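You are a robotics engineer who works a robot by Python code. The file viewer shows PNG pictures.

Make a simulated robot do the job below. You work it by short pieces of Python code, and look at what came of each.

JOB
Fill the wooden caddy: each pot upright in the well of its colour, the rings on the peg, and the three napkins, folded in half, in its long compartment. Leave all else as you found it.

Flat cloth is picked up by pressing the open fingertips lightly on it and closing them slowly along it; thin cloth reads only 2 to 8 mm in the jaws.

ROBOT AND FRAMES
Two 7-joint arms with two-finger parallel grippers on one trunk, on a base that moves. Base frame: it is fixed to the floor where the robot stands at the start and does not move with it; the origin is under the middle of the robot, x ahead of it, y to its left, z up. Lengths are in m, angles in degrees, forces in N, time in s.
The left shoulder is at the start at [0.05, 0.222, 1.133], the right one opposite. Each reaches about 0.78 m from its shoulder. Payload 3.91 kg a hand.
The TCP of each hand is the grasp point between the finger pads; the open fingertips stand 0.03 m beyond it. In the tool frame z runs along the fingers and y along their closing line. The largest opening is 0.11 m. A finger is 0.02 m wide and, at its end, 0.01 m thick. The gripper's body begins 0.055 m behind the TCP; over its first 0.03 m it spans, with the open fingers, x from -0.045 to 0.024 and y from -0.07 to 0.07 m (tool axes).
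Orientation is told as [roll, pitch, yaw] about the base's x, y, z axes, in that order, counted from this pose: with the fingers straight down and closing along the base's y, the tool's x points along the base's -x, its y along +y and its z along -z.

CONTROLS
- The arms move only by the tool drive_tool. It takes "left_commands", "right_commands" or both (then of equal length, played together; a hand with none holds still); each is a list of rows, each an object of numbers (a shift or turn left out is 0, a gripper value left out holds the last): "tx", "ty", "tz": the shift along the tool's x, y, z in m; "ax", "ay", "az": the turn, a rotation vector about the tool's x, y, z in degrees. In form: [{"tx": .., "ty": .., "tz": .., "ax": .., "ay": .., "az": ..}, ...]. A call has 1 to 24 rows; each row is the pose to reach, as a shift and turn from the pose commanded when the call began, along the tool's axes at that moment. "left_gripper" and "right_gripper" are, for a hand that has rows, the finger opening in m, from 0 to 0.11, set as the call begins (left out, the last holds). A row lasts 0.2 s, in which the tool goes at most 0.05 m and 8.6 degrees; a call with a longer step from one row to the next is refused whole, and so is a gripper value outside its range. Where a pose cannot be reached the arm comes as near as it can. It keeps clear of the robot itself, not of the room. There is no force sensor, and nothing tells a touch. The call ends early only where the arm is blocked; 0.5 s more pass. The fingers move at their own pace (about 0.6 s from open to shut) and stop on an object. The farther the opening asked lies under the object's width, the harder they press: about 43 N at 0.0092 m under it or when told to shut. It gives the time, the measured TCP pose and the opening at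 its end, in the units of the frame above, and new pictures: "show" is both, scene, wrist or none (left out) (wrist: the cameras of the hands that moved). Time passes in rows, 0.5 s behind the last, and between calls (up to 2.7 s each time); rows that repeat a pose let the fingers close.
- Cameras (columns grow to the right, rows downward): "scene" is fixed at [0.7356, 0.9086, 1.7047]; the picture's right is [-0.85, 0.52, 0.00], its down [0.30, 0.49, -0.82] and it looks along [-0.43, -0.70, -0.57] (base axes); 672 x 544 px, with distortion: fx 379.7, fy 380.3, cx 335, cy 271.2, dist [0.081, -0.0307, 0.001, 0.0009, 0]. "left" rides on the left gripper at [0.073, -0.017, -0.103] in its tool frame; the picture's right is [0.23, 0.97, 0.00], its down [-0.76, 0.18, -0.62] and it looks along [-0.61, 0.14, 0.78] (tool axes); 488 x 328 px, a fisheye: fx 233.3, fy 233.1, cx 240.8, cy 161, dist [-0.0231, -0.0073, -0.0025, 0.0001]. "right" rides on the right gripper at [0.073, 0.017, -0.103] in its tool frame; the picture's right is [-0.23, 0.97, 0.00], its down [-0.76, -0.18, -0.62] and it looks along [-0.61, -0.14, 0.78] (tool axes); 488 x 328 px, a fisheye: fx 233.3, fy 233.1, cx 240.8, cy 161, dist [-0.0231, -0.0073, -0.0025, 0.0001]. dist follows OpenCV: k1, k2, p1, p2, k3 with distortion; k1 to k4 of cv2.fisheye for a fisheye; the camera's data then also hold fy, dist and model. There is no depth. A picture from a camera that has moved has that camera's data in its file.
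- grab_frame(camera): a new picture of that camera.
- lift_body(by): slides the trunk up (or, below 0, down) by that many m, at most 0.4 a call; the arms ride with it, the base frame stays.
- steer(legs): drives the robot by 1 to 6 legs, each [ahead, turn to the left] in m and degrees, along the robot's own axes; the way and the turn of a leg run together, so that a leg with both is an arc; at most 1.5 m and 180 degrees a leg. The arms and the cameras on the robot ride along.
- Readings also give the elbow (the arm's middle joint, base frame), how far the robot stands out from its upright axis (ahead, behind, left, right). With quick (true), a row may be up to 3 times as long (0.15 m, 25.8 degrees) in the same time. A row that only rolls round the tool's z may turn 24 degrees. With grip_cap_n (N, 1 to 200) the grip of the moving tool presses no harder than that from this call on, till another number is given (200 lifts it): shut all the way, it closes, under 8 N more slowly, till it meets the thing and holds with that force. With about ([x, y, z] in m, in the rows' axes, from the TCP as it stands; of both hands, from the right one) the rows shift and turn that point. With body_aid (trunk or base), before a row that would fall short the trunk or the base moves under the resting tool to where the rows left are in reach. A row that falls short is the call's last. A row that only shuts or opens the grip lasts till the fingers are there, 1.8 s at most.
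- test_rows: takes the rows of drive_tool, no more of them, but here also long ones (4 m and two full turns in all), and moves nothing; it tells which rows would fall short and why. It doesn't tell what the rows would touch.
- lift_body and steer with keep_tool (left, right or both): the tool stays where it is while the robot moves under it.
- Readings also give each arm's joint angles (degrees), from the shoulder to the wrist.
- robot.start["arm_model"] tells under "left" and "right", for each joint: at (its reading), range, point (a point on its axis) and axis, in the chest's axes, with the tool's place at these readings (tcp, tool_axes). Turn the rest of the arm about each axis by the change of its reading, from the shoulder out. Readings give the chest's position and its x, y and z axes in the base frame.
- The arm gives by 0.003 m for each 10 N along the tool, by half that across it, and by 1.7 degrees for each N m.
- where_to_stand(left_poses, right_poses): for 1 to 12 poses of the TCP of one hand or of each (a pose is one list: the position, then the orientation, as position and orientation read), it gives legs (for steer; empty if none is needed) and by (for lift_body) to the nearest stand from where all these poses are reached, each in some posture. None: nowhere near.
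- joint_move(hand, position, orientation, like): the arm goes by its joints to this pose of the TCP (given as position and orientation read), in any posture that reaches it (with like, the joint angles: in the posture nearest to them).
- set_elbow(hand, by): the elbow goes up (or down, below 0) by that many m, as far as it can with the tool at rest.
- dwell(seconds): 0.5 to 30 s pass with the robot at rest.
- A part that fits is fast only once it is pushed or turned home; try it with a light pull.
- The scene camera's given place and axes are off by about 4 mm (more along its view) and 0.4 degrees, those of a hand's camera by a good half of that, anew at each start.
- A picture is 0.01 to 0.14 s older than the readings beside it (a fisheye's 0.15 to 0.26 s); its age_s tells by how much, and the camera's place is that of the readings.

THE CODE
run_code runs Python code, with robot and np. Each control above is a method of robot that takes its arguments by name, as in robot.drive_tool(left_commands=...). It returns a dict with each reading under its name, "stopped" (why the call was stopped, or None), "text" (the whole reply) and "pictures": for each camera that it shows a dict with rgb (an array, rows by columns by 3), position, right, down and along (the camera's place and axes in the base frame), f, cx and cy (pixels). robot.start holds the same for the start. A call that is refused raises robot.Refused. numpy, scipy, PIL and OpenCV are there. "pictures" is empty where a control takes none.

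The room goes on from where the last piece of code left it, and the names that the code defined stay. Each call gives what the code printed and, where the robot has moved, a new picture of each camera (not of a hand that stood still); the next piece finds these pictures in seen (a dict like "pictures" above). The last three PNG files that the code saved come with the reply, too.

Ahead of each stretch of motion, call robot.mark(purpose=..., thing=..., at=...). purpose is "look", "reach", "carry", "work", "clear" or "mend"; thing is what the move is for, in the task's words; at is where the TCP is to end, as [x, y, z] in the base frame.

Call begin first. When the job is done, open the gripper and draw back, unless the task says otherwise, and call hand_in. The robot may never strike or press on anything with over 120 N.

Request:
begin()

```text
The code runs in /workdir/runs/start0.
t: 0.0
left_position: [0.3998, 0.0617, 1.1045]
left_orientation: [0.0, -0.1, 0.1]
left_opening: 0.1104
left_joint angles: [124.2, 24.2, -101.8, 97.5, 121.0, -89.3, 69.9]
left_elbow: [0.2828, 0.3284, 1.2876]
right_position: [0.3351, -0.2242, 1.0552]
right_orientation: [0.0, 0.0, 0.0]
right_opening: 0.1099
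right_joint angles: [81.7, 56.2, -55.5, 124.8, -77.4, 115.2, -110.0]
right_elbow: [0.2285, -0.4611, 1.1189]
trunk travel left (down, up): [-0.375, 0.107]
robot x, y, heading: [0.0006, -0.0006, -0.1]
stands out: [0.444, 0.293, 0.388, 0.53]
chest position: [0.0009, -0.0004, 1.133]
chest axes: [[1.0, 0.0, 0.0], [0.0, 1.0, 0.0], [0.0, 0.0, 1.0]]
at 0 s; pictures: scene, right, left
```

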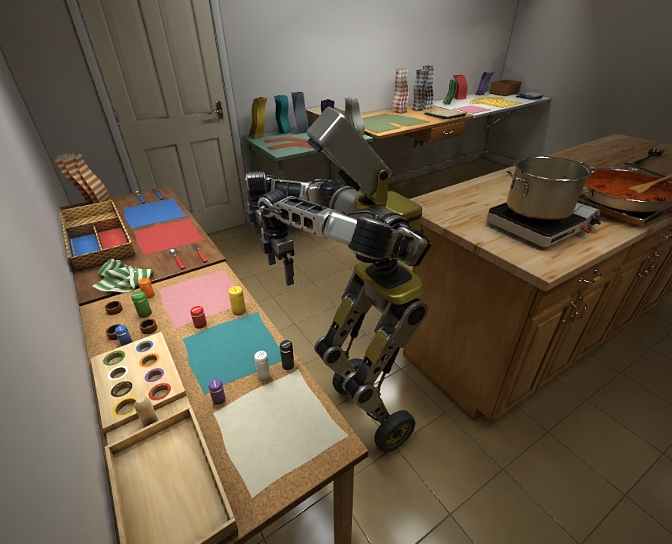

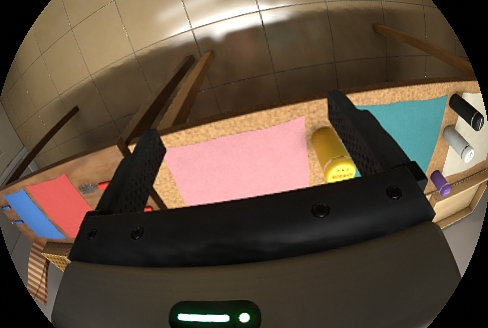

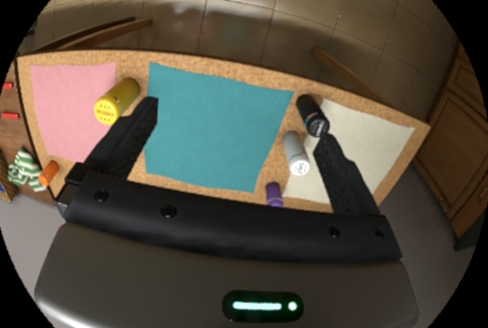

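```python
from PIL import Image
import cv2, json
S=robot.start
print(S.keys())
for k,p in S['pictures'].items():
    print(k,{a:(b if a!='rgb' else b.shape) for a,b in p.items()})
print(S['arm_model'])
print(S['text'])
def save(rgb,name,box=None,s=3):
    im=Image.fromarray(rgb)
    if box: im=im.crop(box)
    im=im.resize((int(im.width*s),int(im.height*s)),Image.LANCZOS); im.save(name)
save(S['pictures']['scene']['rgb'],'a.png',(50,230,400,544),4)
save(S['pictures']['left']['rgb'],'b.png',None,3)
save(S['pictures']['right']['rgb'],'c.png',None,3)
```

```text
dict_keys(['stopped', 'text', 't', 'left_position', 'left_orientation', 'left_opening', 'left_joint angles', 'left_elbow', 'right_position', 'right_orientation', 'right_opening', 'right_joint angles', 'right_elbow', 'trunk travel left (down, up)', 'robot x, y, heading', 'stands out', 'chest position', 'chest axes', 'pictures', 'arm_model'])
scene {'position': array([0.7356, 0.9086, 1.7047]), 'right': array([-0.852 ,  0.5236,  0.    ]), 'down': array([ 0.2995,  0.4873, -0.8203]), 'along': array([-0.4295, -0.6989, -0.572 ]), 'f': 379.7, 'cx': 335.0, 'cy': 271.2, 'fy': 380.3, 'dist': array([ 0.081 , -0.0307,  0.001 ,  0.0009,  0.    ]), 'model': 'radial', 'age_s': 0.058, 'rgb': (544, 672, 3)}
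right {'position': array([ 0.2621, -0.2073,  1.1577]), 'right': array([0.229 , 0.9734, 0.001 ]), 'down': array([ 0.761 , -0.1796,  0.6233]), 'along': array([ 0.6069, -0.1419, -0.782 ]), 'f': 233.3, 'cx': 240.8, 'cy': 161.0, 'fy': 233.1, 'dist': array([-0.0231, -0.0073, -0.0025,  0.0001]), 'model': 'fisheye', 'age_s': 0.199, 'rgb': (328, 488, 3)}
left {'position': array([0.3265, 0.0453, 1.2052]), 'right': array([-0.2294,  0.9734, -0.0013]), 'down': array([0.7608, 0.1801, 0.6234]), 'along': array([ 0.6071,  0.142 , -0.7819]), 'f': 233.3, 'cx': 240.8, 'cy': 161.0, 'fy': 233.1, 'dist': array([-0.0231, -0.0073, -0.0025,  0.0001]), 'model': 'fisheye', 'age_s': 0.19, 'rgb': (328, 488, 3)}
{'left': {'at': [124.15, 24.23, -101.81, 97.53, 120.95, -89.29, 69.93], 'range': [[-66.0, 170.0], [-23.0, 147.0], [-147.0, 147.0], [2.0, 144.0], [-164.0, 164.0], [-115.0, 115.0], [-172.0, 172.0]], 'point': [[0.05, 0.1578, 0.0], [0.05, 0.2222, 0.0], [0.1174, 0.2589, 0.0457], [0.2835, 0.3265, 0.1535], [0.3314, 0.2458, 0.1627], [0.3989, 0.062, 0.1605], [0.399, 0.0619, 0.1055]], 'axis': [[0.0, -1.0, 0.0], [-0.5614, 0.0, 0.8276], [-0.7547, -0.4103, -0.5119], [0.48, 0.1867, -0.8572], [-0.3446, 0.9387, 0.0115], [-0.9387, -0.3446, -0.0007], [-0.0009, 0.0005, 1.0]], 'slides': [False, False, False, False, False, False, False], 'tcp': [0.3991, 0.0619, -0.0295], 'tool_axes': [[-1.0, -0.0016, -0.0009], [-0.0016, 1.0, -0.0005], [0.0009, -0.0005, -1.0]]}, 'right': {'at': [81.69, 56.23, -55.46, 124.82, -77.37, 115.16, -109.99], 'range': [[-66.0, 170.0], [-23.0, 147.0], [-147.0, 147.0], [2.0, 144.0], [-164.0, 164.0], [-115.0, 115.0], [-172.0, 172.0]], 'point': [[0.05, -0.1578, 0.0], [0.05, -0.2222, 0.0], [0.0991, -0.2965, -0.0072], [0.2289, -0.4605, -0.0147], [0.2751, -0.3905, 0.0285], [0.3357, -0.2239, 0.1118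], [0.3357, -0.2239, 0.0568]], 'axis': [[0.0, -1.0, 0.0], [-0.1445, 0.0, -0.9895], [0.55, -0.8313, -0.0803], [-0.3473, -0.3152, 0.8832], [0.3094, 0.8506, 0.4252], [-0.9398, 0.3418, -0.0001], [0.0001, 0.0, -1.0]], 'slides': [False, False, False, False, False, False, False], 'tcp': [0.3357, -0.2239, -0.0782], 'tool_axes': [[-1.0, 0.0001, -0.0001], [0.0001, 1.0, 0.0], [0.0001, 0.0, -1.0]]}}
t: 0.0
left_position: [0.3998, 0.0617, 1.1045]
left_orientation: [0.0, -0.1, 0.1]
left_opening: 0.1104
left_joint angles: [124.2, 24.2, -101.8, 97.5, 121.0, -89.3, 69.9]
left_elbow: [0.2828, 0.3284, 1.2876]
right_position: [0.3351, -0.2242, 1.0552]
right_orientation: [0.0, 0.0, 0.0]
right_opening: 0.1099
right_joint angles: [81.7, 56.2, -55.5, 124.8, -77.4, 115.2, -110.0]
right_elbow: [0.2285, -0.4611, 1.1189]
trunk travel left (down, up): [-0.375, 0.107]
robot x, y, heading: [0.0006, -0.0006, -0.1]
stands out: [0.444, 0.293, 0.388, 0.53]
chest position: [0.0009, -0.0004, 1.133]
chest axes: [[1.0, 0.0, 0.0], [0.0, 1.0, 0.0], [0.0, 0.0, 1.0]]
at 0 s; pictures: a.png, b.png, c.png
```

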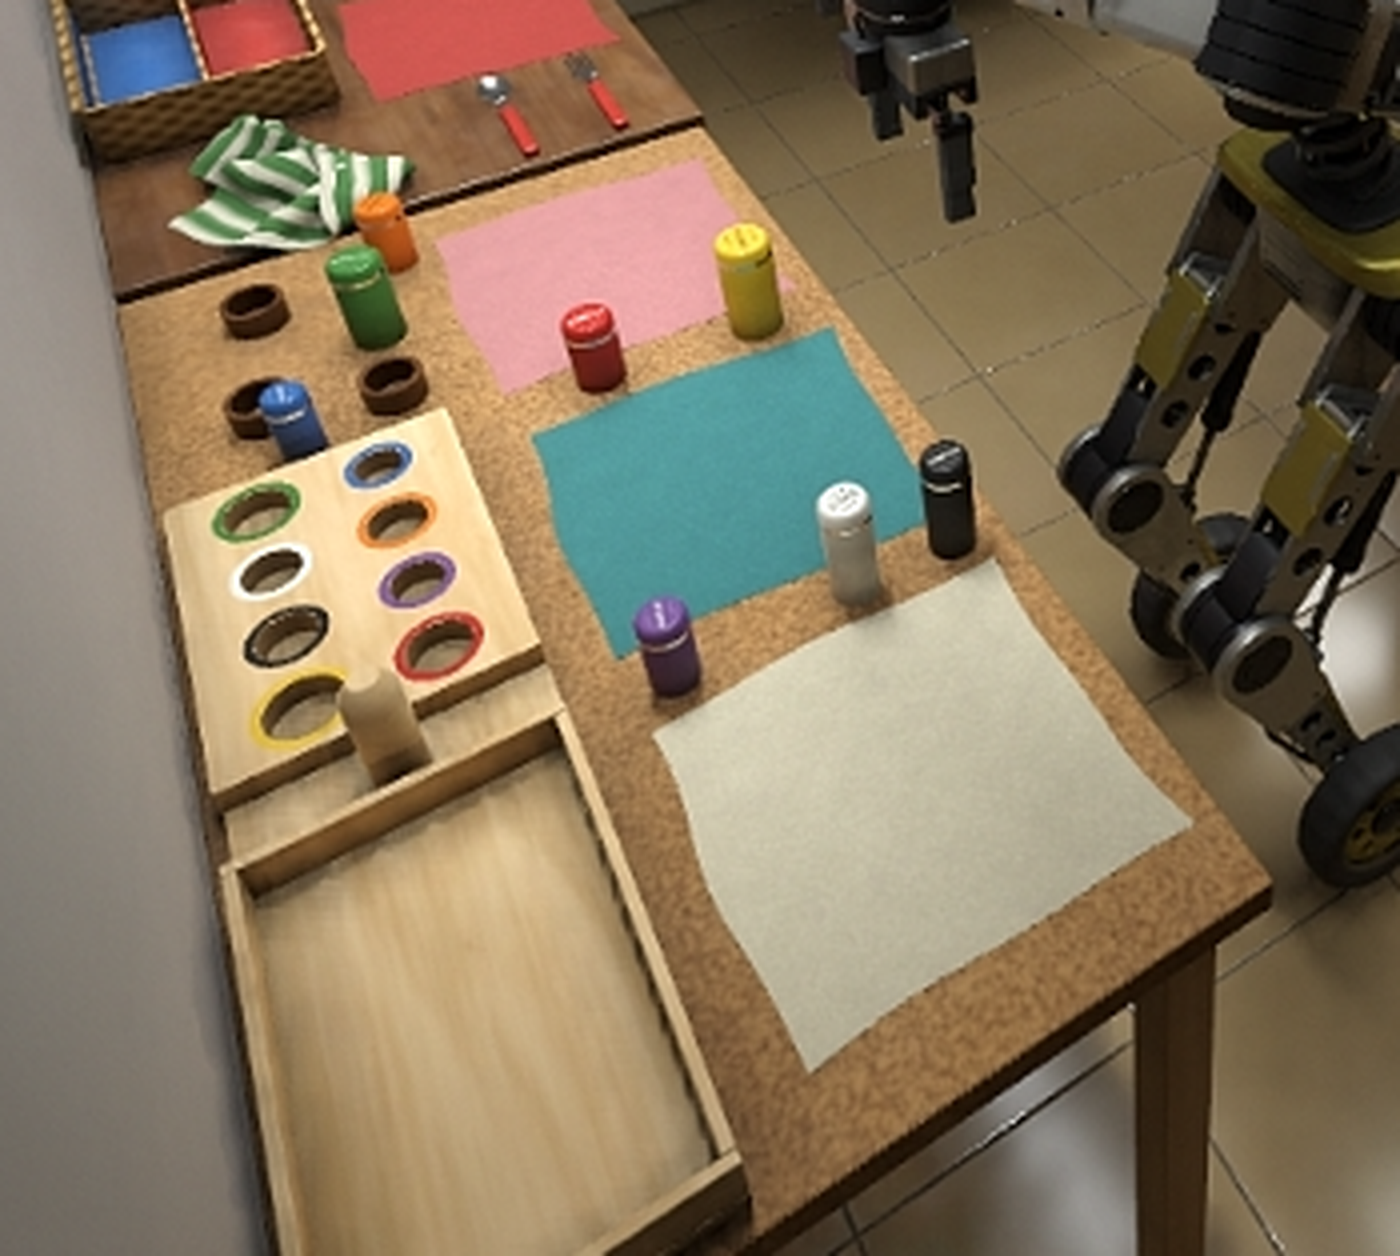

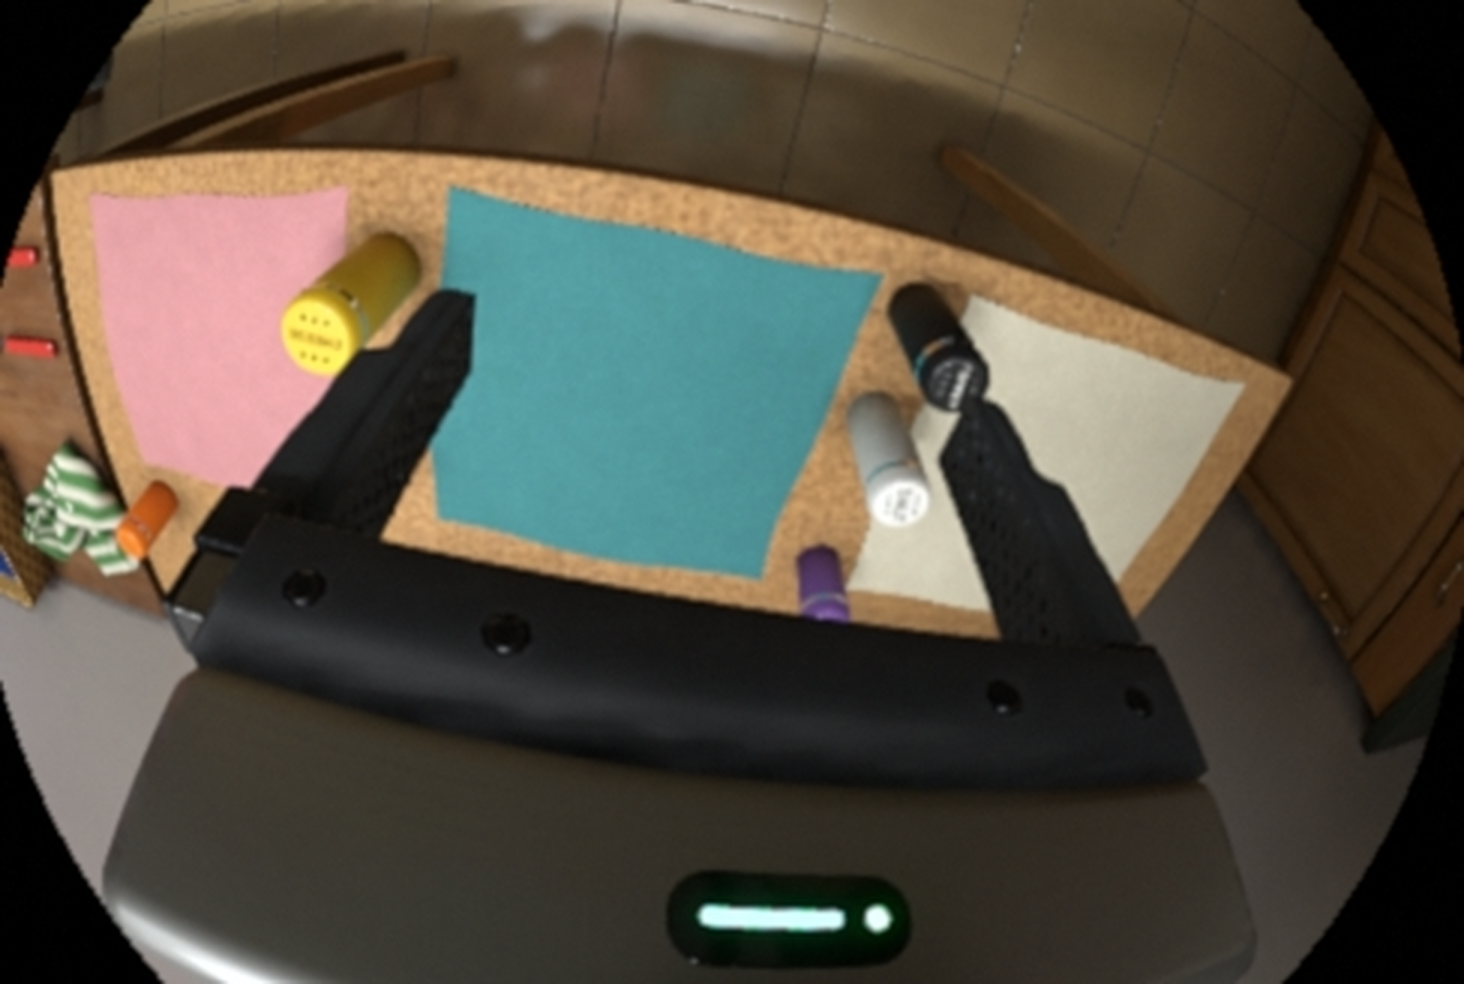

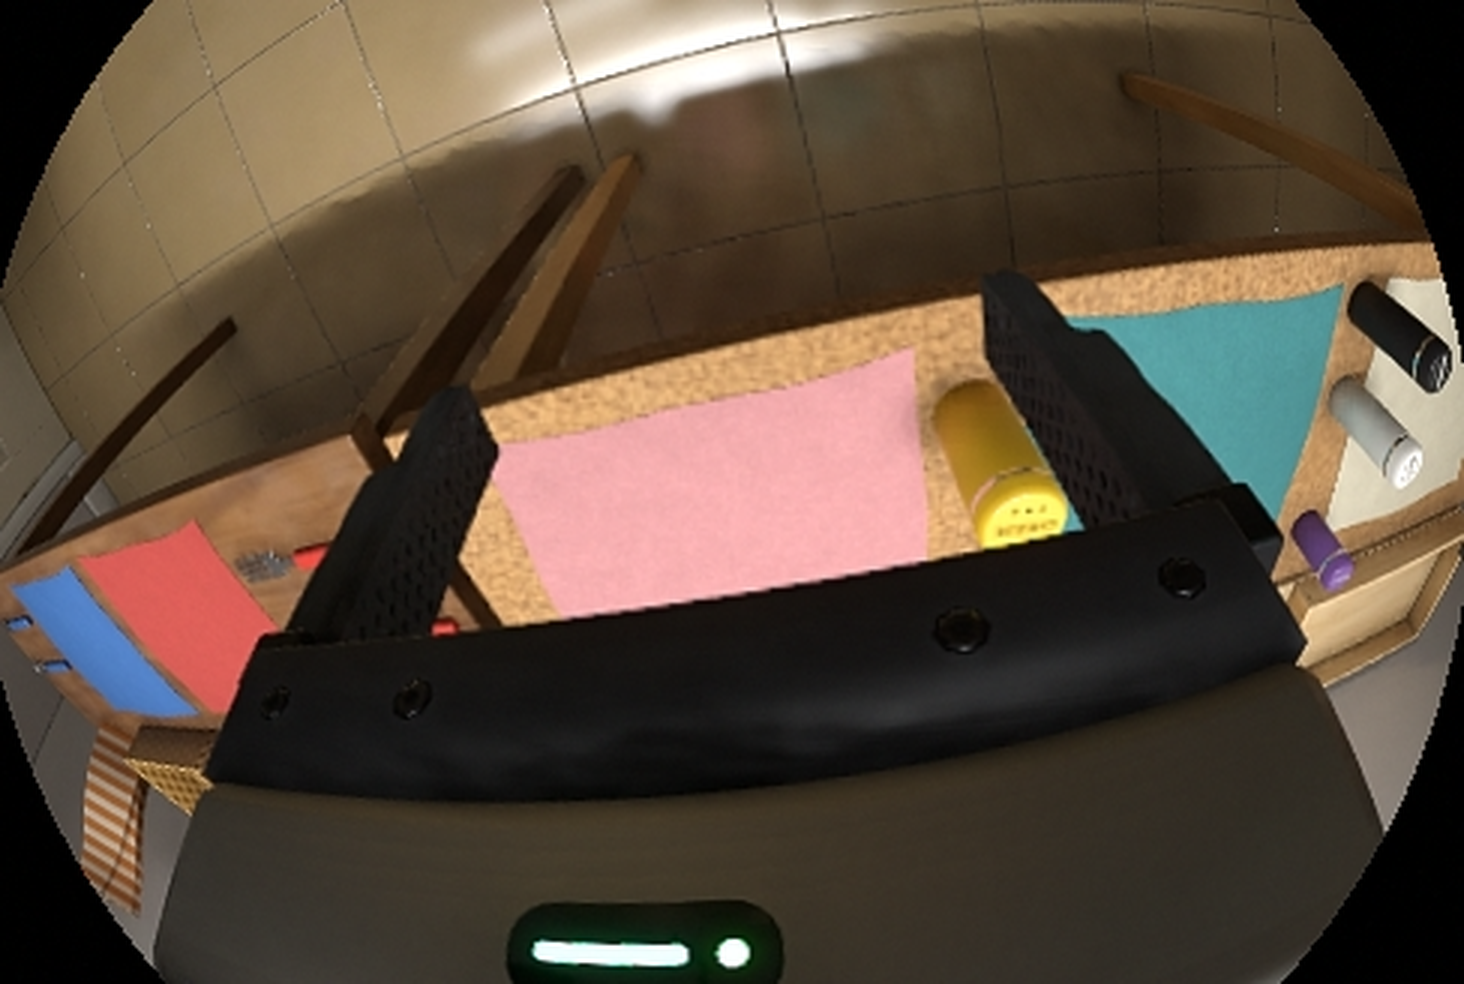

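```python
from scipy.spatial.transform import Rotation as Rot
from scipy.optimize import least_squares
np.set_printoptions(precision=4,suppress=True,linewidth=160)
def camR(p):
    R=np.stack([p['right'],p['down'],p['along']],1).astype(float)
    U,_,Vt=np.linalg.svd(R); return U@Vt
def Kof(p): return np.array([[p['f'],0,p['cx']],[0,p['fy'],p['cy']],[0,0,1.]])
def ray(p,uv):
    uv=np.array(uv,float).reshape(-1,1,2)
    if p['model']=='fisheye':
        m=(uv[:,0]-[p['cx'],p['cy']])/[p['f'],p['fy']]
        td=np.linalg.norm(m,axis=1); th=td.copy(); k=p['dist']
        for _ in range(30):
            th=td/(1+k[0]*th**2+k[1]*th**4+k[2]*th**6+k[3]*th**8)
        d=np.c_[m/np.maximum(td,1e-9)[:,None]*np.sin(th)[:,None],np.cos(th)]
    else:
        n=cv2.undistortPointsIter(uv,Kof(p),np.array(p['dist']),None,None,(3,50,1e-9))[:,0]
        d=np.c_[n,np.ones(len(n))]
    d=d@camR(p).T
    return d/np.linalg.norm(d,axis=1)[:,None]
def proj(p,X):
    X=np.array(X,float).reshape(-1,3); c=(X-p['position'])@camR(p); k=p['dist']
    if p['model']=='fisheye':
        r=np.linalg.norm(c[:,:2],axis=1); th=np.arctan2(r,c[:,2])
        td=th*(1+k[0]*th**2+k[1]*th**4+k[2]*th**6+k[3]*th**8)
        m=c[:,:2]*(td/np.maximum(r,1e-9))[:,None]
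    else:
        x=c[:,0]/c[:,2]; y=c[:,1]/c[:,2]; r2=x*x+y*y
        f=1+k[0]*r2+k[1]*r2**2+k[4]*r2**3
        m=np.c_[x*f+2*k[2]*x*y+k[3]*(r2+2*x*x), y*f+k[2]*(r2+2*y*y)+2*k[3]*x*y]
    return m*[p['f'],p['fy']]+[p['cx'],p['cy']]
def onz(p,uv,z):
    d=ray(p,uv); t=(z-p['position'][2])/d[:,2]
    r=p['position']+d*t[:,None]
    return r[0] if len(r)==1 else r
def tri(obs):
    A=np.zeros((3,3));b=np.zeros(3)
    for p,uv in obs:
        d=ray(p,uv)[0]; M=np.eye(3)-np.outer(d,d); A+=M; b+=M@p['position']
    X=np.linalg.solve(A,b)
    return X,[np.round(proj(p,X)[0]-uv,1) for p,uv in obs]
P0=S['pictures']; sc=P0['scene'];L0=P0['left'];R0=P0['right']
def a(u,v): return np.array([50+(u+.5)/4-.5,230+(v+.5)/4-.5])
def b(u,v): return np.array([(u+.5)/3-.5,(v+.5)/3-.5])
for n,o in dict(
 teal_nr=[(sc,a(835,327)),(L0,b(451,185))],
 teal_nl=[(L0,b(883,274)),(R0,b(1343,285))],
 teal_fl=[(sc,a(615,659)),(L0,b(761,579))],
 teal_fr=[(sc,a(531,437)),(L0,b(439,518))],
 pink_nr=[(sc,a(700,159)),(L0,b(90,195))],
 pink_nl=[(sc,a(795,287)),(L0,b(348,186)),(R0,b(913,348))],
 pink_fr=[(sc,a(436,240)),(L0,b(143,463))],
 wh_nr=[(sc,a(995,560)),(L0,b(972,295))],
 wh_nl=[(sc,a(1192,824)),(L0,b(1245,384))],
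 wh_fr=[(sc,a(653,735)),(L0,b(849,590)),(R0,b(1330,530))],
 tab_nl=[(sc,a(1271,885)),(L0,b(1290,375))],
 tab_nr=[(sc,a(699,127)),(L0,b(53,172))],
 yel=[(sc,a(742,240)),(L0,b(316,338)),(R0,b(1025,525))],
 blk=[(sc,a(945,458)),(L0,b(953,386)),(R0,b(1437,371))],
 wht=[(sc,a(845,499)),(L0,b(899,503)),(R0,b(1408,468))],
).items():
    print(n,*tri(o))
g=[robot.grab_frame(camera='scene') for _ in range(3)]
print(g[0].keys())
print([np.abs(x['pictures']['scene']['rgb'].astype(int)-sc['rgb']).mean() for x in g])
```

```text
teal_nr [ 0.4388 -0.0808  0.8409] [array([-0.3, -0.1]), array([ 0.5, -0.5])]
teal_nl [0.4374 0.1622 0.8477] [array([ 0.8, -1.3]), array([-0.2,  1.2])]
teal_fl [0.6909 0.16   0.8415] [array([-0.1, -0.1]), array([ 0.1, -0.1])]
teal_fr [ 0.689  -0.0853  0.8397] [array([-0.3, -0.3]), array([ 0.4, -0.4])]
pink_nr [ 0.4543 -0.3929  0.8398] [array([-0.3, -0.4]), array([ 0.6, -0.4])]
pink_nl [ 0.446  -0.1487  0.8393] [array([0.5, 0.2]), array([ 0. , -0.4]), array([-0.3,  1.5])]
pink_fr [ 0.7003 -0.3868  0.8426] [array([-0.3, -0.5]), array([ 0.6, -0.4])]
wh_nr [0.4379 0.2202 0.8414] [array([-0.3,  0. ]), array([ 0.4, -0.4])]
wh_nl [0.4269 0.465  0.8427] [array([ 0.1, -0. ]), array([-0.1,  0.1])]
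wh_fr [0.6823 0.2345 0.8459] [array([ 1.6, -0.7]), array([ 3. , -0.2]), array([-2.4,  2.2])]
tab_nl [0.4052 0.5179 0.8365] [array([ 0.3, -0.1]), array([-0.2,  0.2])]
tab_nr [ 0.4349 -0.4551  0.8349] [array([-0.1, -0.1]), array([ 0.1, -0.1])]
yel [ 0.4934 -0.1175  0.9332] [array([-0.1, -0.1]), array([ 0.6, -0.8]), array([-0.1,  0.6])]
blk [0.4555 0.1904 0.9293] [array([-0. , -0.5]), array([ 2.5, -1. ]), array([-1.2,  1.1])]
wht [0.5294 0.1905 0.9309] [array([ 0. , -0.5]), array([ 1.9, -0.3]), array([-1.1,  0.6])]
dict_keys(['stopped', 'text', 'taken', 'pictures'])
[np.float64(0.8302960507119514), np.float64(0.8302969625350141), np.float64(0.8289401698179272)]
at 0 s; pictures: none, as the robot has not moved
```

```python
def avg(cam,n=8):
    ps=[robot.grab_frame(camera=cam)['pictures'][cam] for _ in range(n)]
    p=dict(ps[-1]); p['rgb']=np.clip(np.mean([q['rgb'].astype(float) for q in ps],0)+.5,0,255).astype(np.uint8); return p
def top(p,z,xr,yr,res=0.001,name=None,grid=0.05,draw=None):
    # picture: up = +x , right = -y
    xs=np.arange(xr[1],xr[0],-res); ys=np.arange(yr[1],yr[0],-res)
    X,Y=np.meshgrid(xs,ys,indexing='ij')
    uv=proj(p,np.c_[X.ravel(),Y.ravel(),np.full(X.size,z)]).astype(np.float32)
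    im=cv2.remap(p['rgb'],uv[:,0].reshape(X.shape),uv[:,1].reshape(X.shape),cv2.INTER_CUBIC)
    im=np.ascontiguousarray(im)
    if grid:
        ov=im.copy()
        for x in np.arange(np.ceil(xr[0]/grid)*grid,xr[1],grid):
            r=int(round((xr[1]-x)/res)); cv2.line(ov,(0,r),(im.shape[1],r),(255,255,255),1)
            cv2.putText(im,'%.2f'%x,(2,r-2),0,.4,(255,255,0),1);cv2.putText(ov,'%.2f'%x,(2,r-2),0,.4,(255,255,0),1)
        for y in np.arange(np.ceil(yr[0]/grid)*grid,yr[1],grid):
            c=int(round((yr[1]-y)/res)); cv2.line(ov,(c,0),(c,im.shape[0]),(255,255,255),1)
            cv2.putText(im,'%.2f'%y,(c+2,12),0,.4,(255,255,0),1);cv2.putText(ov,'%.2f'%y,(c+2,12),0,.4,(255,255,0),1)
        im=cv2.addWeighted(im,.72,ov,.28,0)
    if draw:
        for (x,y,r) in draw:
            cv2.circle(im,(int(round((yr[1]-y)/res*16)),int(round((xr[1]-x)/res*16))),int(r/res*16),(255,0,255),1,cv2.LINE_AA,4)
    if name: Image.fromarray(im).save(name)
    return im
SC0=avg('scene',16); LL0=avg('left',8); RR0=avg('right',8)
top(SC0,0.84,(0.38,1.05),(-0.55,0.6),0.0008,'a.png')
save(SC0['rgb'],'b.png',(80,310,210,450),10)
save(SC0['rgb'],'c.png',(90,265,260,360),9)
```

```text
at 0 s; pictures: a.png, b.png, c.png
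```

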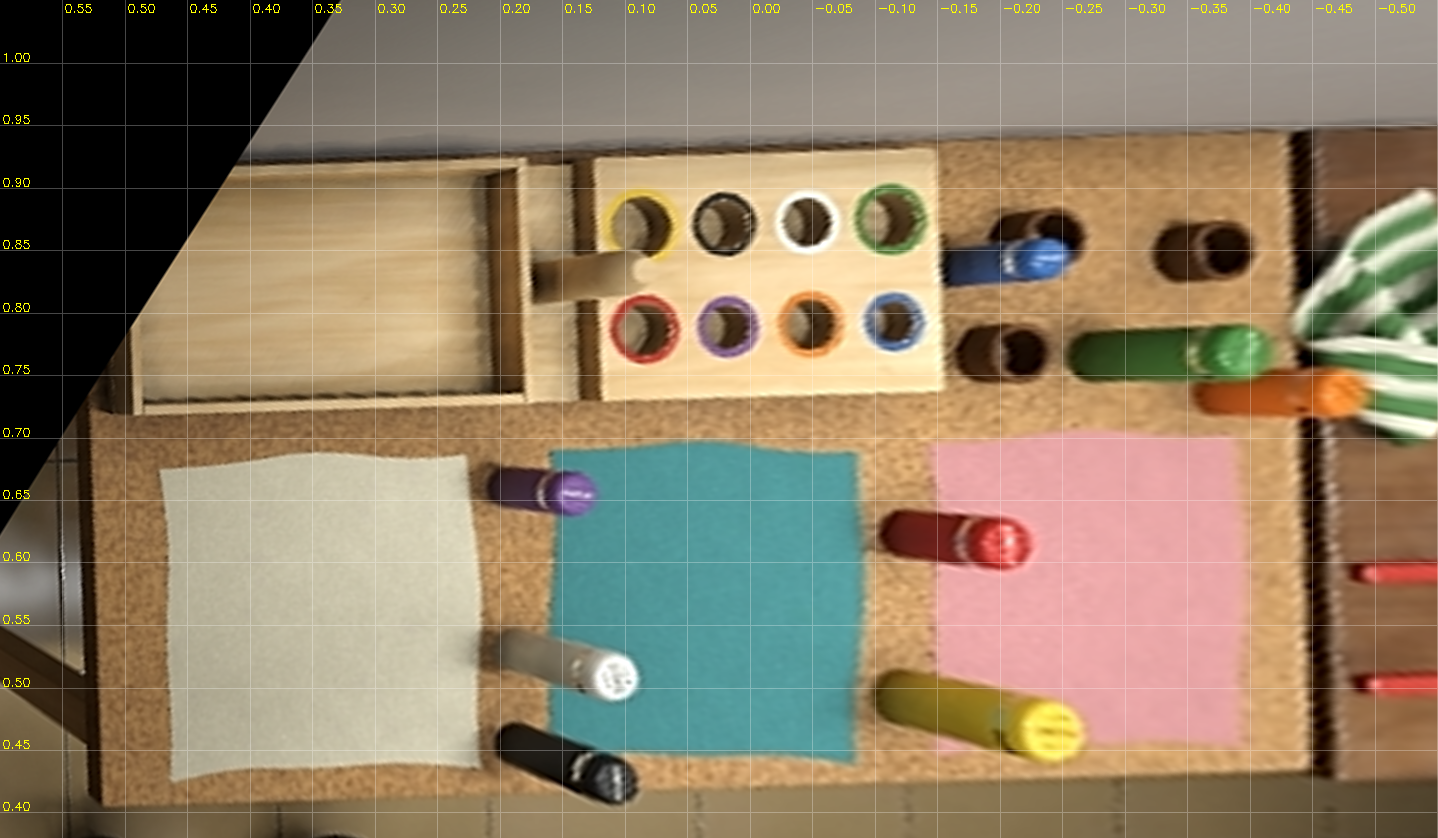

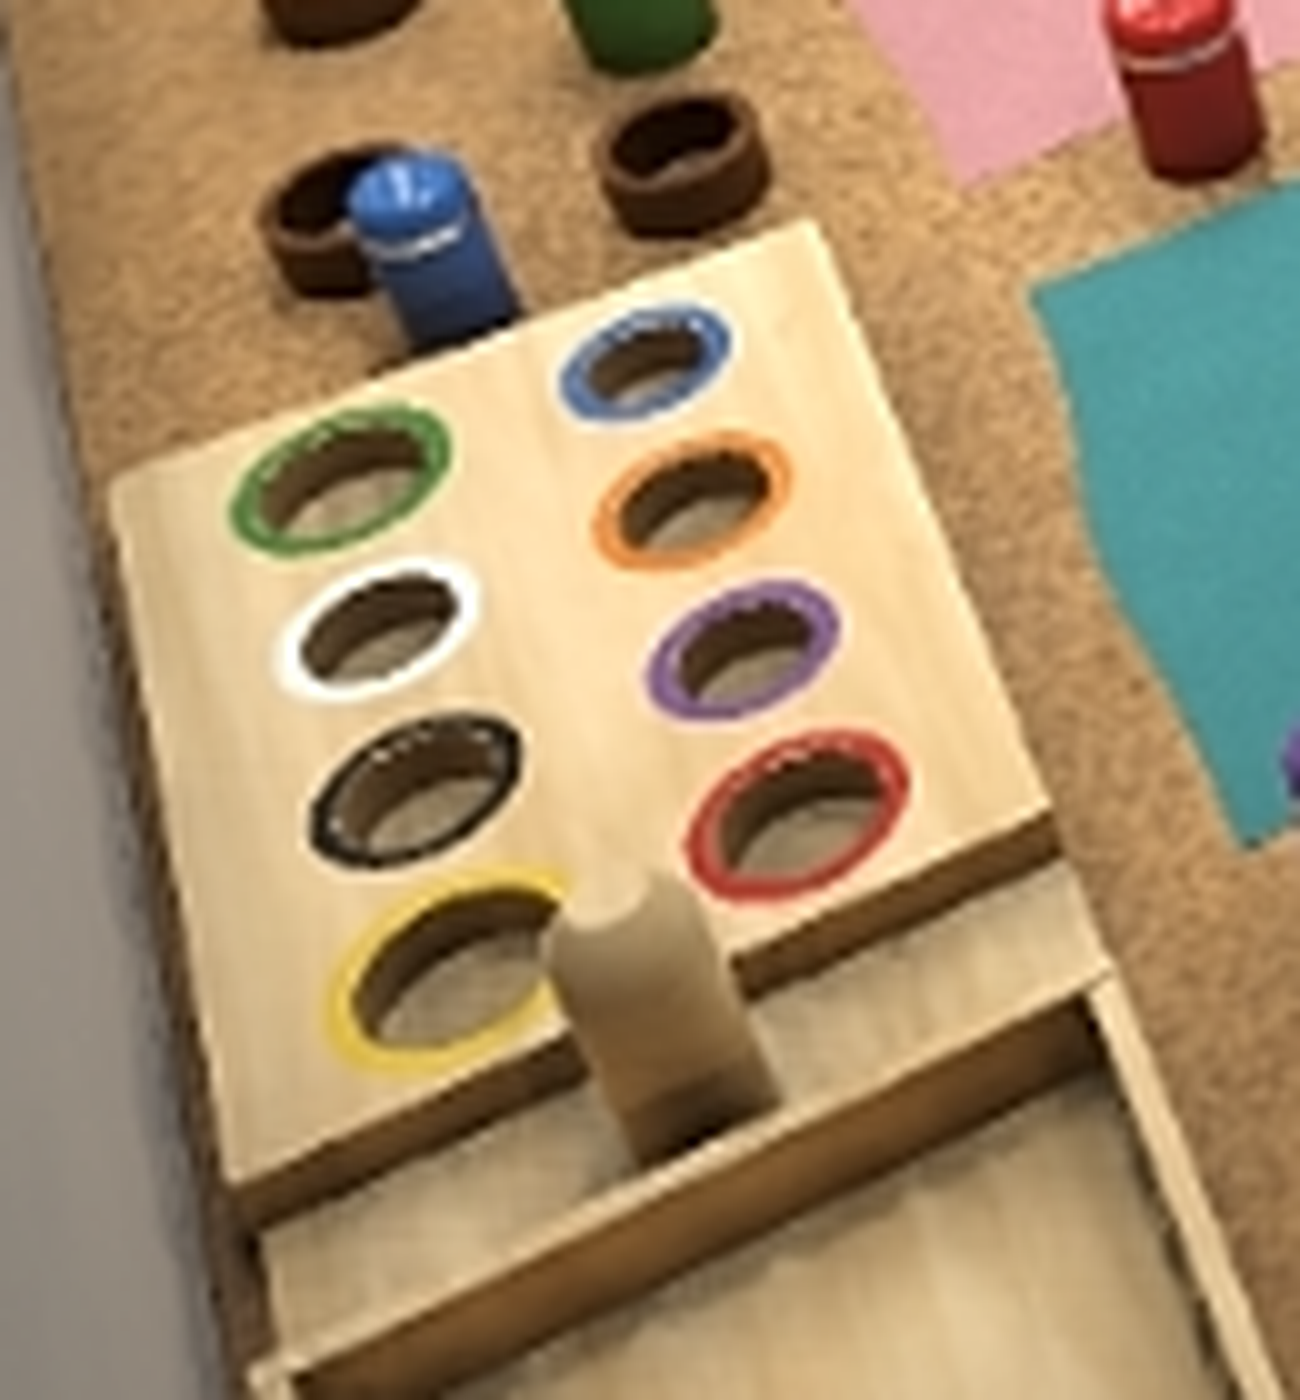

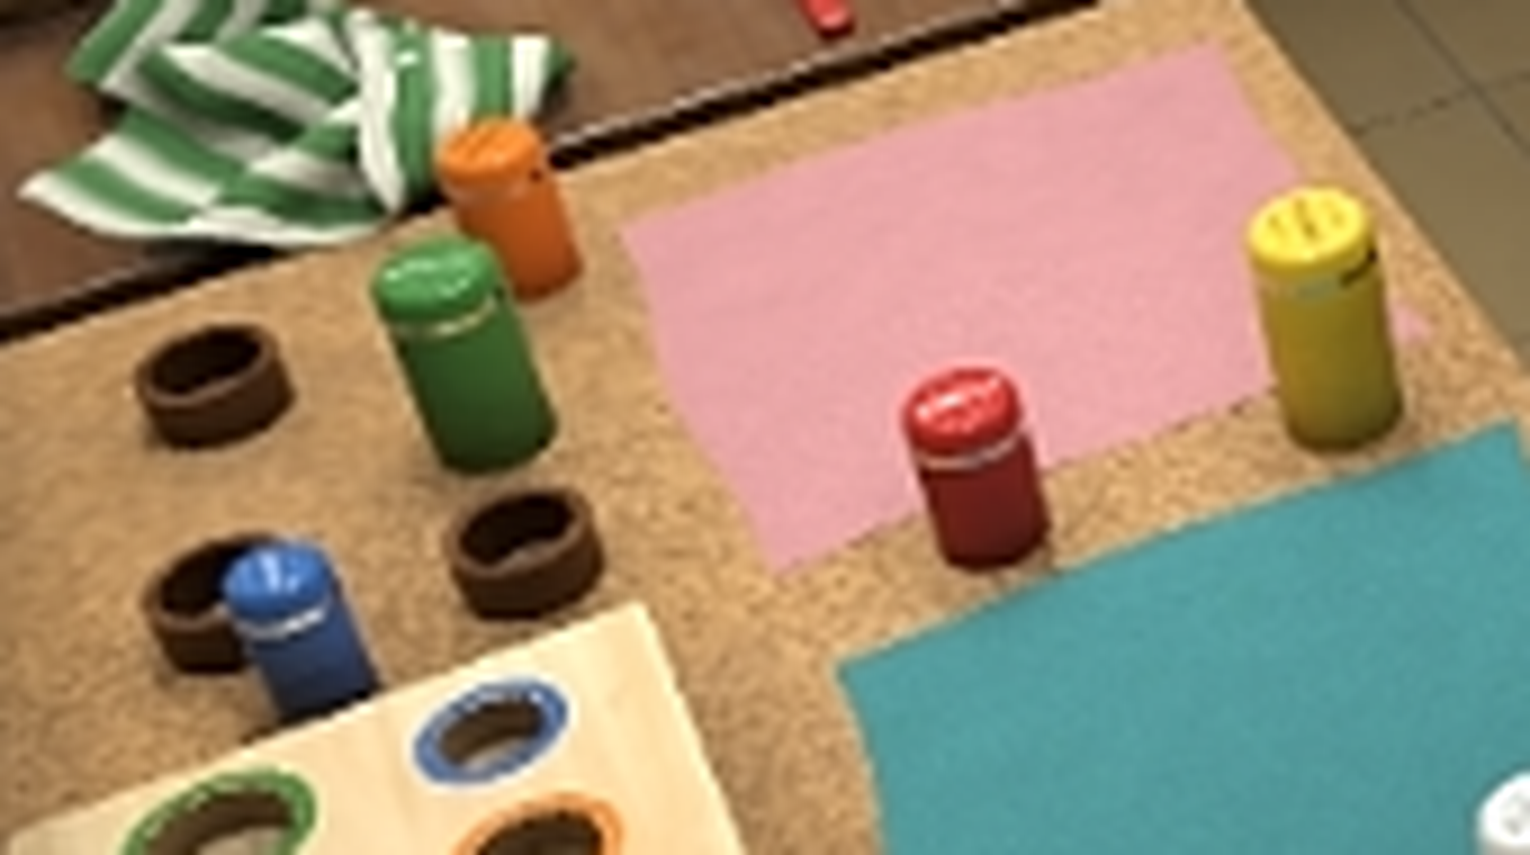

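```python
im=SC0['rgb'].copy()
s=4; box=(220,90,450,460)
I=np.array(Image.fromarray(im).crop(box).resize(((box[2]-box[0])*s,(box[3]-box[1])*s),Image.LANCZOS))
I=np.clip(255*(I/255.)**0.7,0,255).astype(np.uint8)
def pp(X):
    uv=proj(SC0,X)[0]; return tuple(np.round((uv+.5-box[:2])*s-.5).astype(int))
I2=I.copy()
for z in [0.84]:
    for x in [-0.1,0,0.1,0.2]:
        cv2.line(I2,pp([x,-.2,z]),pp([x,.2,z]),(0,255,255),1); cv2.putText(I2,str(x),pp([x,.2,z]),0,.5,(0,255,255),1)
    for y in [-.2,-.1,0,.1,.2]:
        cv2.line(I2,pp([-.1,y,z]),pp([.2,y,z]),(0,255,255),1)
for z in np.arange(0,1.4,.1):
    cv2.circle(I2,pp([0,0,z]),3,(255,0,0),-1); cv2.putText(I2,'%.1f'%z,pp([0,0,z]),0,.5,(255,0,0),1)
Image.fromarray(I).save('a.png');Image.fromarray(I2).save('b.png')
for pit in [0,-20,-30,-40]:
    print(pit,robot.where_to_stand(left_poses=[[0.87,0.1,0.94,0,pit,0],[0.87,0.0,0.94,0,pit,0],[0.87,0.0,1.02,0,pit,0]],right_poses=[[0.87,-0.1,0.94,0,pit,0],[0.86,-0.34,0.88,0,pit,0]])['text'])
```

```text
0 legs: [[0.0, -14.0], [0.3092, 0.0], [0.0, 14.0]]
by: 0.0
-20 legs: [[0.0, -14.0], [0.3092, 0.0], [0.0, 14.0]]
by: 0.0
-30 legs: [[0.0, -14.0], [0.3092, 0.0], [0.0, 14.0]]
by: 0.0
-40 legs: [[0.0, -14.0], [0.3092, 0.0], [0.0, 14.0]]
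by: 0.0
at 0 s; pictures: scene, a.png, b.png
```

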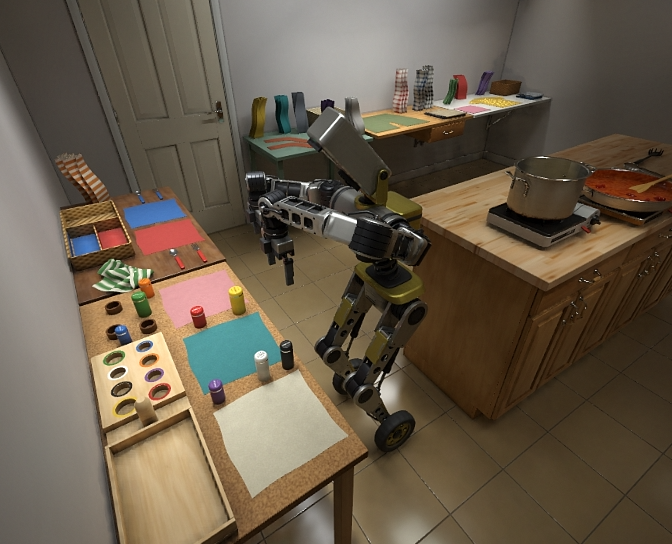

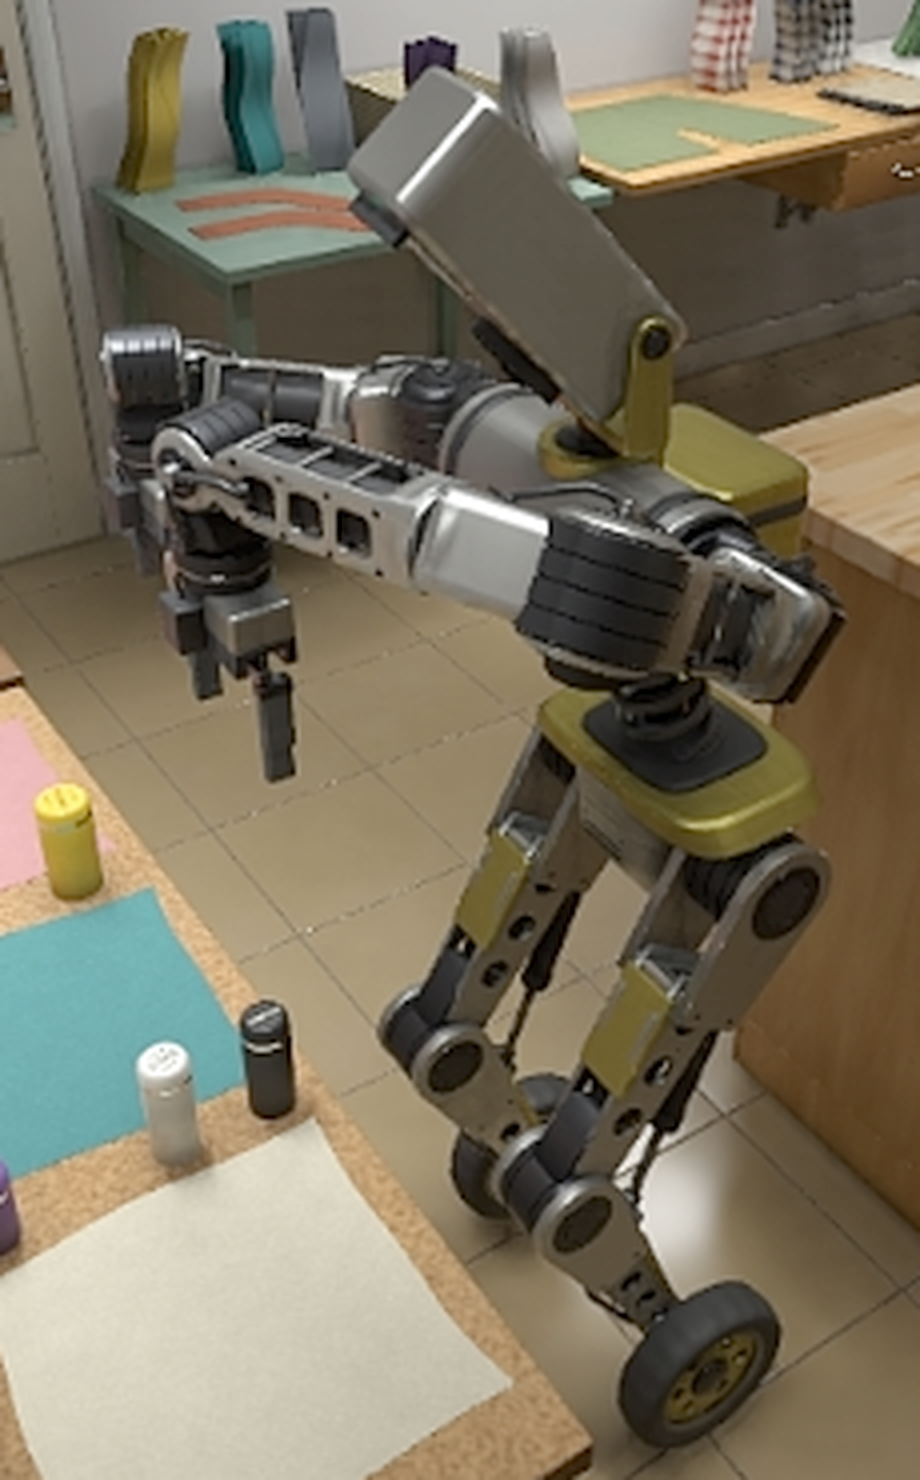

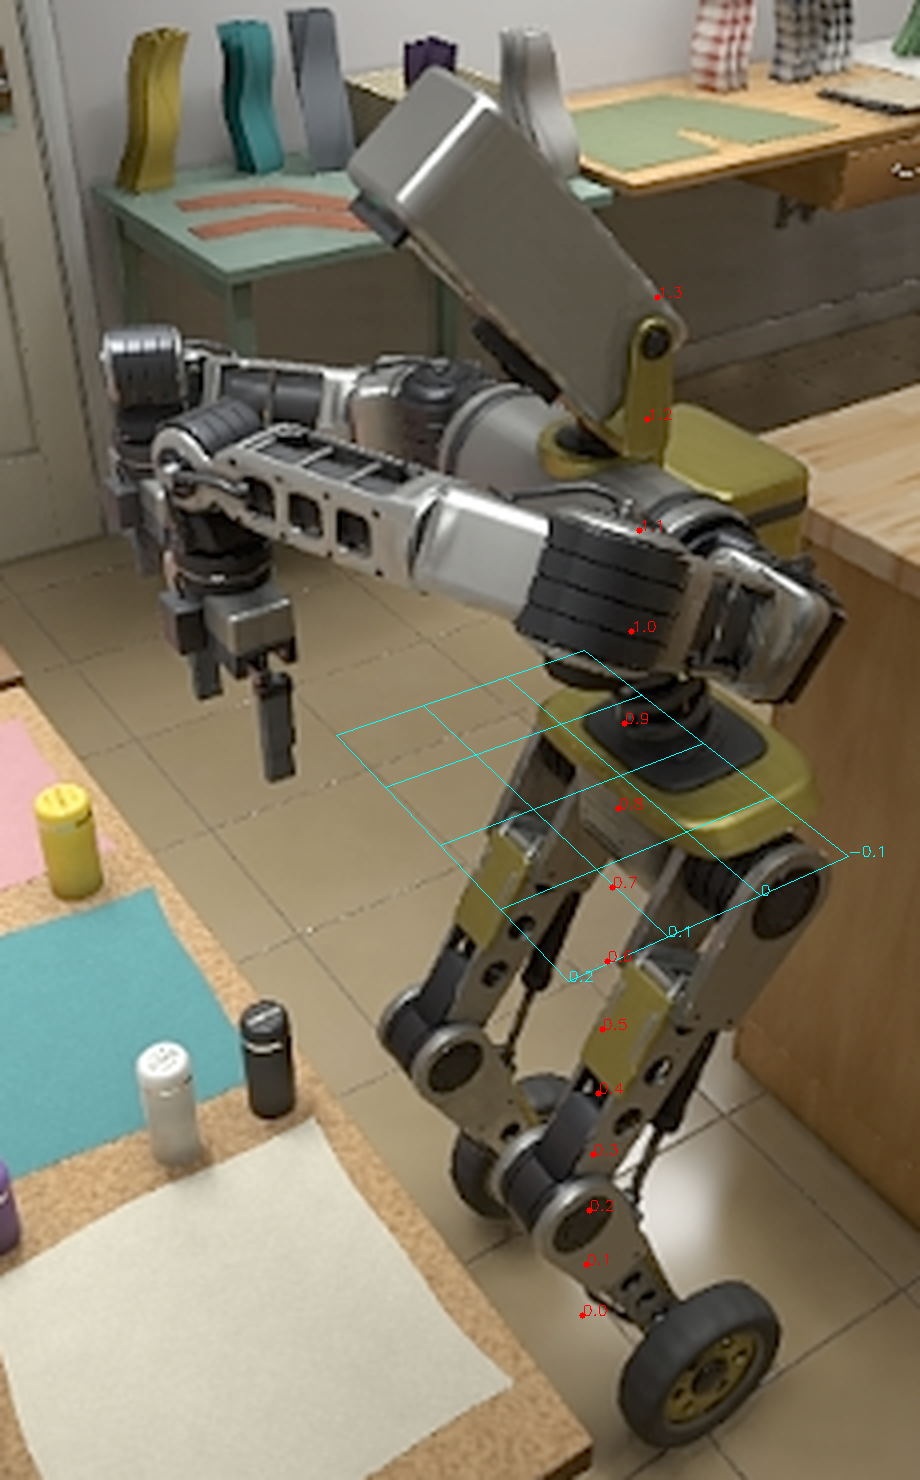

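```python
from scipy.ndimage import map_coordinates, gaussian_filter
ZT=0.838
def circ(c,r,n=72,ax=None):
    t=np.linspace(0,2*np.pi,n,endpoint=False)
    if ax is None: e1,e2=np.array([1.,0,0]),np.array([0,1.,0])
    else:
        ax=np.array(ax,float)/np.linalg.norm(ax); e1=np.cross([0,1.,0],ax); e1/=np.linalg.norm(e1); e2=np.cross(ax,e1)
    return np.array(c)+r*(np.cos(t)[:,None]*e1+np.sin(t)[:,None]*e2)
def cyl_lines(p,c0,c1,r,n=12):
    c0=np.array(c0,float);c1=np.array(c1,float); ax=(c1-c0)/np.linalg.norm(c1-c0)
    v=p['position']-c0; v=v-ax*(v@ax); d=np.linalg.norm(v); v/=d; w=np.cross(ax,v)
    ca=r/d; sa=np.sqrt(1-ca*ca); s=np.linspace(0,1,n)[:,None]
    return [c0+(c1-c0)*s+r*(ca*v+sg*sa*w) for sg in (1,-1)]
def overlay(p,curves,name,box=None,s=4,gam=1.0,col=(255,0,255)):
    if box is None: box=(0,0,p['rgb'].shape[1],p['rgb'].shape[0])
    box=tuple(int(x) for x in box)
    I=np.array(Image.fromarray(p['rgb']).crop(box).resize((int((box[2]-box[0])*s),int((box[3]-box[1])*s)),Image.BICUBIC))
    if gam!=1: I=np.clip(255*(I/255.)**gam,0,255).astype(np.uint8)
    for c in curves:
        uv=(proj(p,c)+.5-box[:2])*s-.5
        for q in uv:
            if np.all(np.abs(q)<1e4): cv2.circle(I,(int(round(q[0]*16)),int(round(q[1]*16))),16,col,-1,cv2.LINE_AA,4)
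    if name: Image.fromarray(I).save(name)
    return I
def sample(p,uv):
    im=p.get('_f')
    if im is None: im=p['_f']=gaussian_filter(p['rgb'].astype(float),(0.5,0.5,0))
    return np.stack([map_coordinates(im[...,k],[uv[...,1],uv[...,0]],order=3,mode='nearest',prefilter=False) for k in range(3)],-1)
def edges(p,X,closed,w=2.0,thr=6):
    uv=proj(p,X)
    t=(np.roll(uv,-1,0)-np.roll(uv,1,0)) if closed else np.gradient(uv,axis=0)
    t/=np.linalg.norm(t,axis=1)[:,None]; n=np.c_[t[:,1],-t[:,0]]
    o=np.arange(-w,w+1e-6,0.1)
    q=uv[:,None]+n[:,None]*o[None,:,None]
    g=np.linalg.norm(sample(p,q+n[:,None]*.5)-sample(p,q-n[:,None]*.5),axis=-1)
    i=g.argmax(1); ok=(i>0)&(i<len(o)-1)&(g.max(1)>thr)
    return uv+n*o[i][:,None],n,ok,g.max(1)
def bb(u,v): return np.array([80+(u+.5)/10-.5,310+(v+.5)/10-.5])
def cc(u,v): return np.array([90+(u+.5)/9-.5,265+(v+.5)/9-.5])
# block height from its vertical edges
for zt in (0.86,0.865,0.87,0.875):
    print(zt,[onz(SC0,bb(*q),zt)[:2] for q in [(110,480),(810,220),(1048,803),(232,1187)]])
wp=dict(green=(340,478),white=(378,628),black=(416,790),yellow=(462,970),blue=(646,362),orange=(693,500),purple=(743,650),red=(797,815))
ZW=0.868
WELL={}
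for k,q in wp.items():
    c=onz(SC0,bb(*q),ZW); x=np.array([c[0],c[1],0.028 if k in('green','yellow','red') else 0.025])
    for it in range(4):
        e,n,ok,g=edges(SC0,circ([x[0],x[1],ZW],x[2]),True,w=1.3)
        x=least_squares(lambda x:((proj(SC0,circ([x[0],x[1],ZW],x[2]))-e)*n).sum(1)[ok],x,loss='soft_l1',f_scale=.2,x_scale=.001).x
    WELL[k]=x; print(k,x,ok.sum())
# pots: base-front pixel & top centre pixel
POT={}
for k,(tp,xy,r) in dict(yellow=(cc(1308,222),(0.493,-0.118),.0215),red=(cc(962,402),(0.621,-0.123),.02),green=(cc(438,272),(0.766,-0.277),.0205),orange=(cc(490,150),(0.732,-0.374),.018),blue=(cc(277,572),(0.838,-0.165),.017),
   purple=(a(662,617),(0.659,0.193),.018),white=(a(845,499),(0.529,0.19),.018),black=(a(945,458),(0.456,0.19),.018)).items():
    d=ray(SC0,tp)[0]; t=((np.array(xy)-SC0['position'][:2])@d[:2])/(d[:2]@d[:2]); X=SC0['position']+d*t
    POT[k]=np.array([X[0],X[1],r,X[2]-ZT]); print(k,POT[k])
def potcurves(p,x,z0=None):
    z0=ZT if z0 is None else z0
    return [circ([x[0],x[1],z0],x[2],40),circ([x[0],x[1],z0+x[3]],x[2]*.85,40)]+cyl_lines(p,[x[0],x[1],z0],[x[0],x[1],z0+x[3]],x[2])
cv=[circ([w[0],w[1],ZW],w[2],40) for w in WELL.values()]
for x in POT.values(): cv+=potcurves(SC0,x)
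overlay(SC0,cv,'a.png',(90,265,260,430),8)
overlay(SC0,cv,'b.png',(190,325,310,415),10)
overlay(LL0,sum([potcurves(LL0,x) for x in POT.values()],[]),'c.png',(20,50,360,220),4)
```

```text
0.86 [array([ 0.9262, -0.1232]), array([ 0.7386, -0.129 ]), array([0.7299, 0.1351]), array([0.9186, 0.1436])]
0.865 [array([ 0.9251, -0.1171]), array([ 0.7386, -0.1229]), array([0.73  , 0.1396]), array([0.9176, 0.1482])]
0.87 [array([ 0.924, -0.111]), array([ 0.7386, -0.1167]), array([0.73  , 0.1442]), array([0.9165, 0.1527])]
0.875 [array([ 0.9228, -0.1049]), array([ 0.7386, -0.1106]), array([0.73  , 0.1488]), array([0.9154, 0.1572])]
green [ 0.8701 -0.0789  0.0276] 71
white [ 0.8659 -0.0148  0.027 ] 10
black [0.8664 0.0495 0.0247] 72
yellow [0.8643 0.1142 0.0235] 67
blue [ 0.791  -0.0817  0.0224] 70
orange [ 0.789  -0.0178  0.0257] 41
purple [0.787  0.0468 0.0236] 72
red [0.7851 0.1111 0.0266] 72
yellow [ 0.4934 -0.1181  0.0215  0.0959]
red [ 0.6225 -0.1232  0.02    0.0645]
green [ 0.764  -0.277   0.0205  0.0791]
orange [ 0.7352 -0.374   0.018   0.0622]
blue [ 0.8358 -0.1652  0.017   0.057 ]
purple [0.6595 0.1929 0.018  0.0597]
white [0.5295 0.1899 0.018  0.0905]
black [0.4555 0.1902 0.018  0.0894]
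at 0 s; pictures: a.png, b.png, c.png
```

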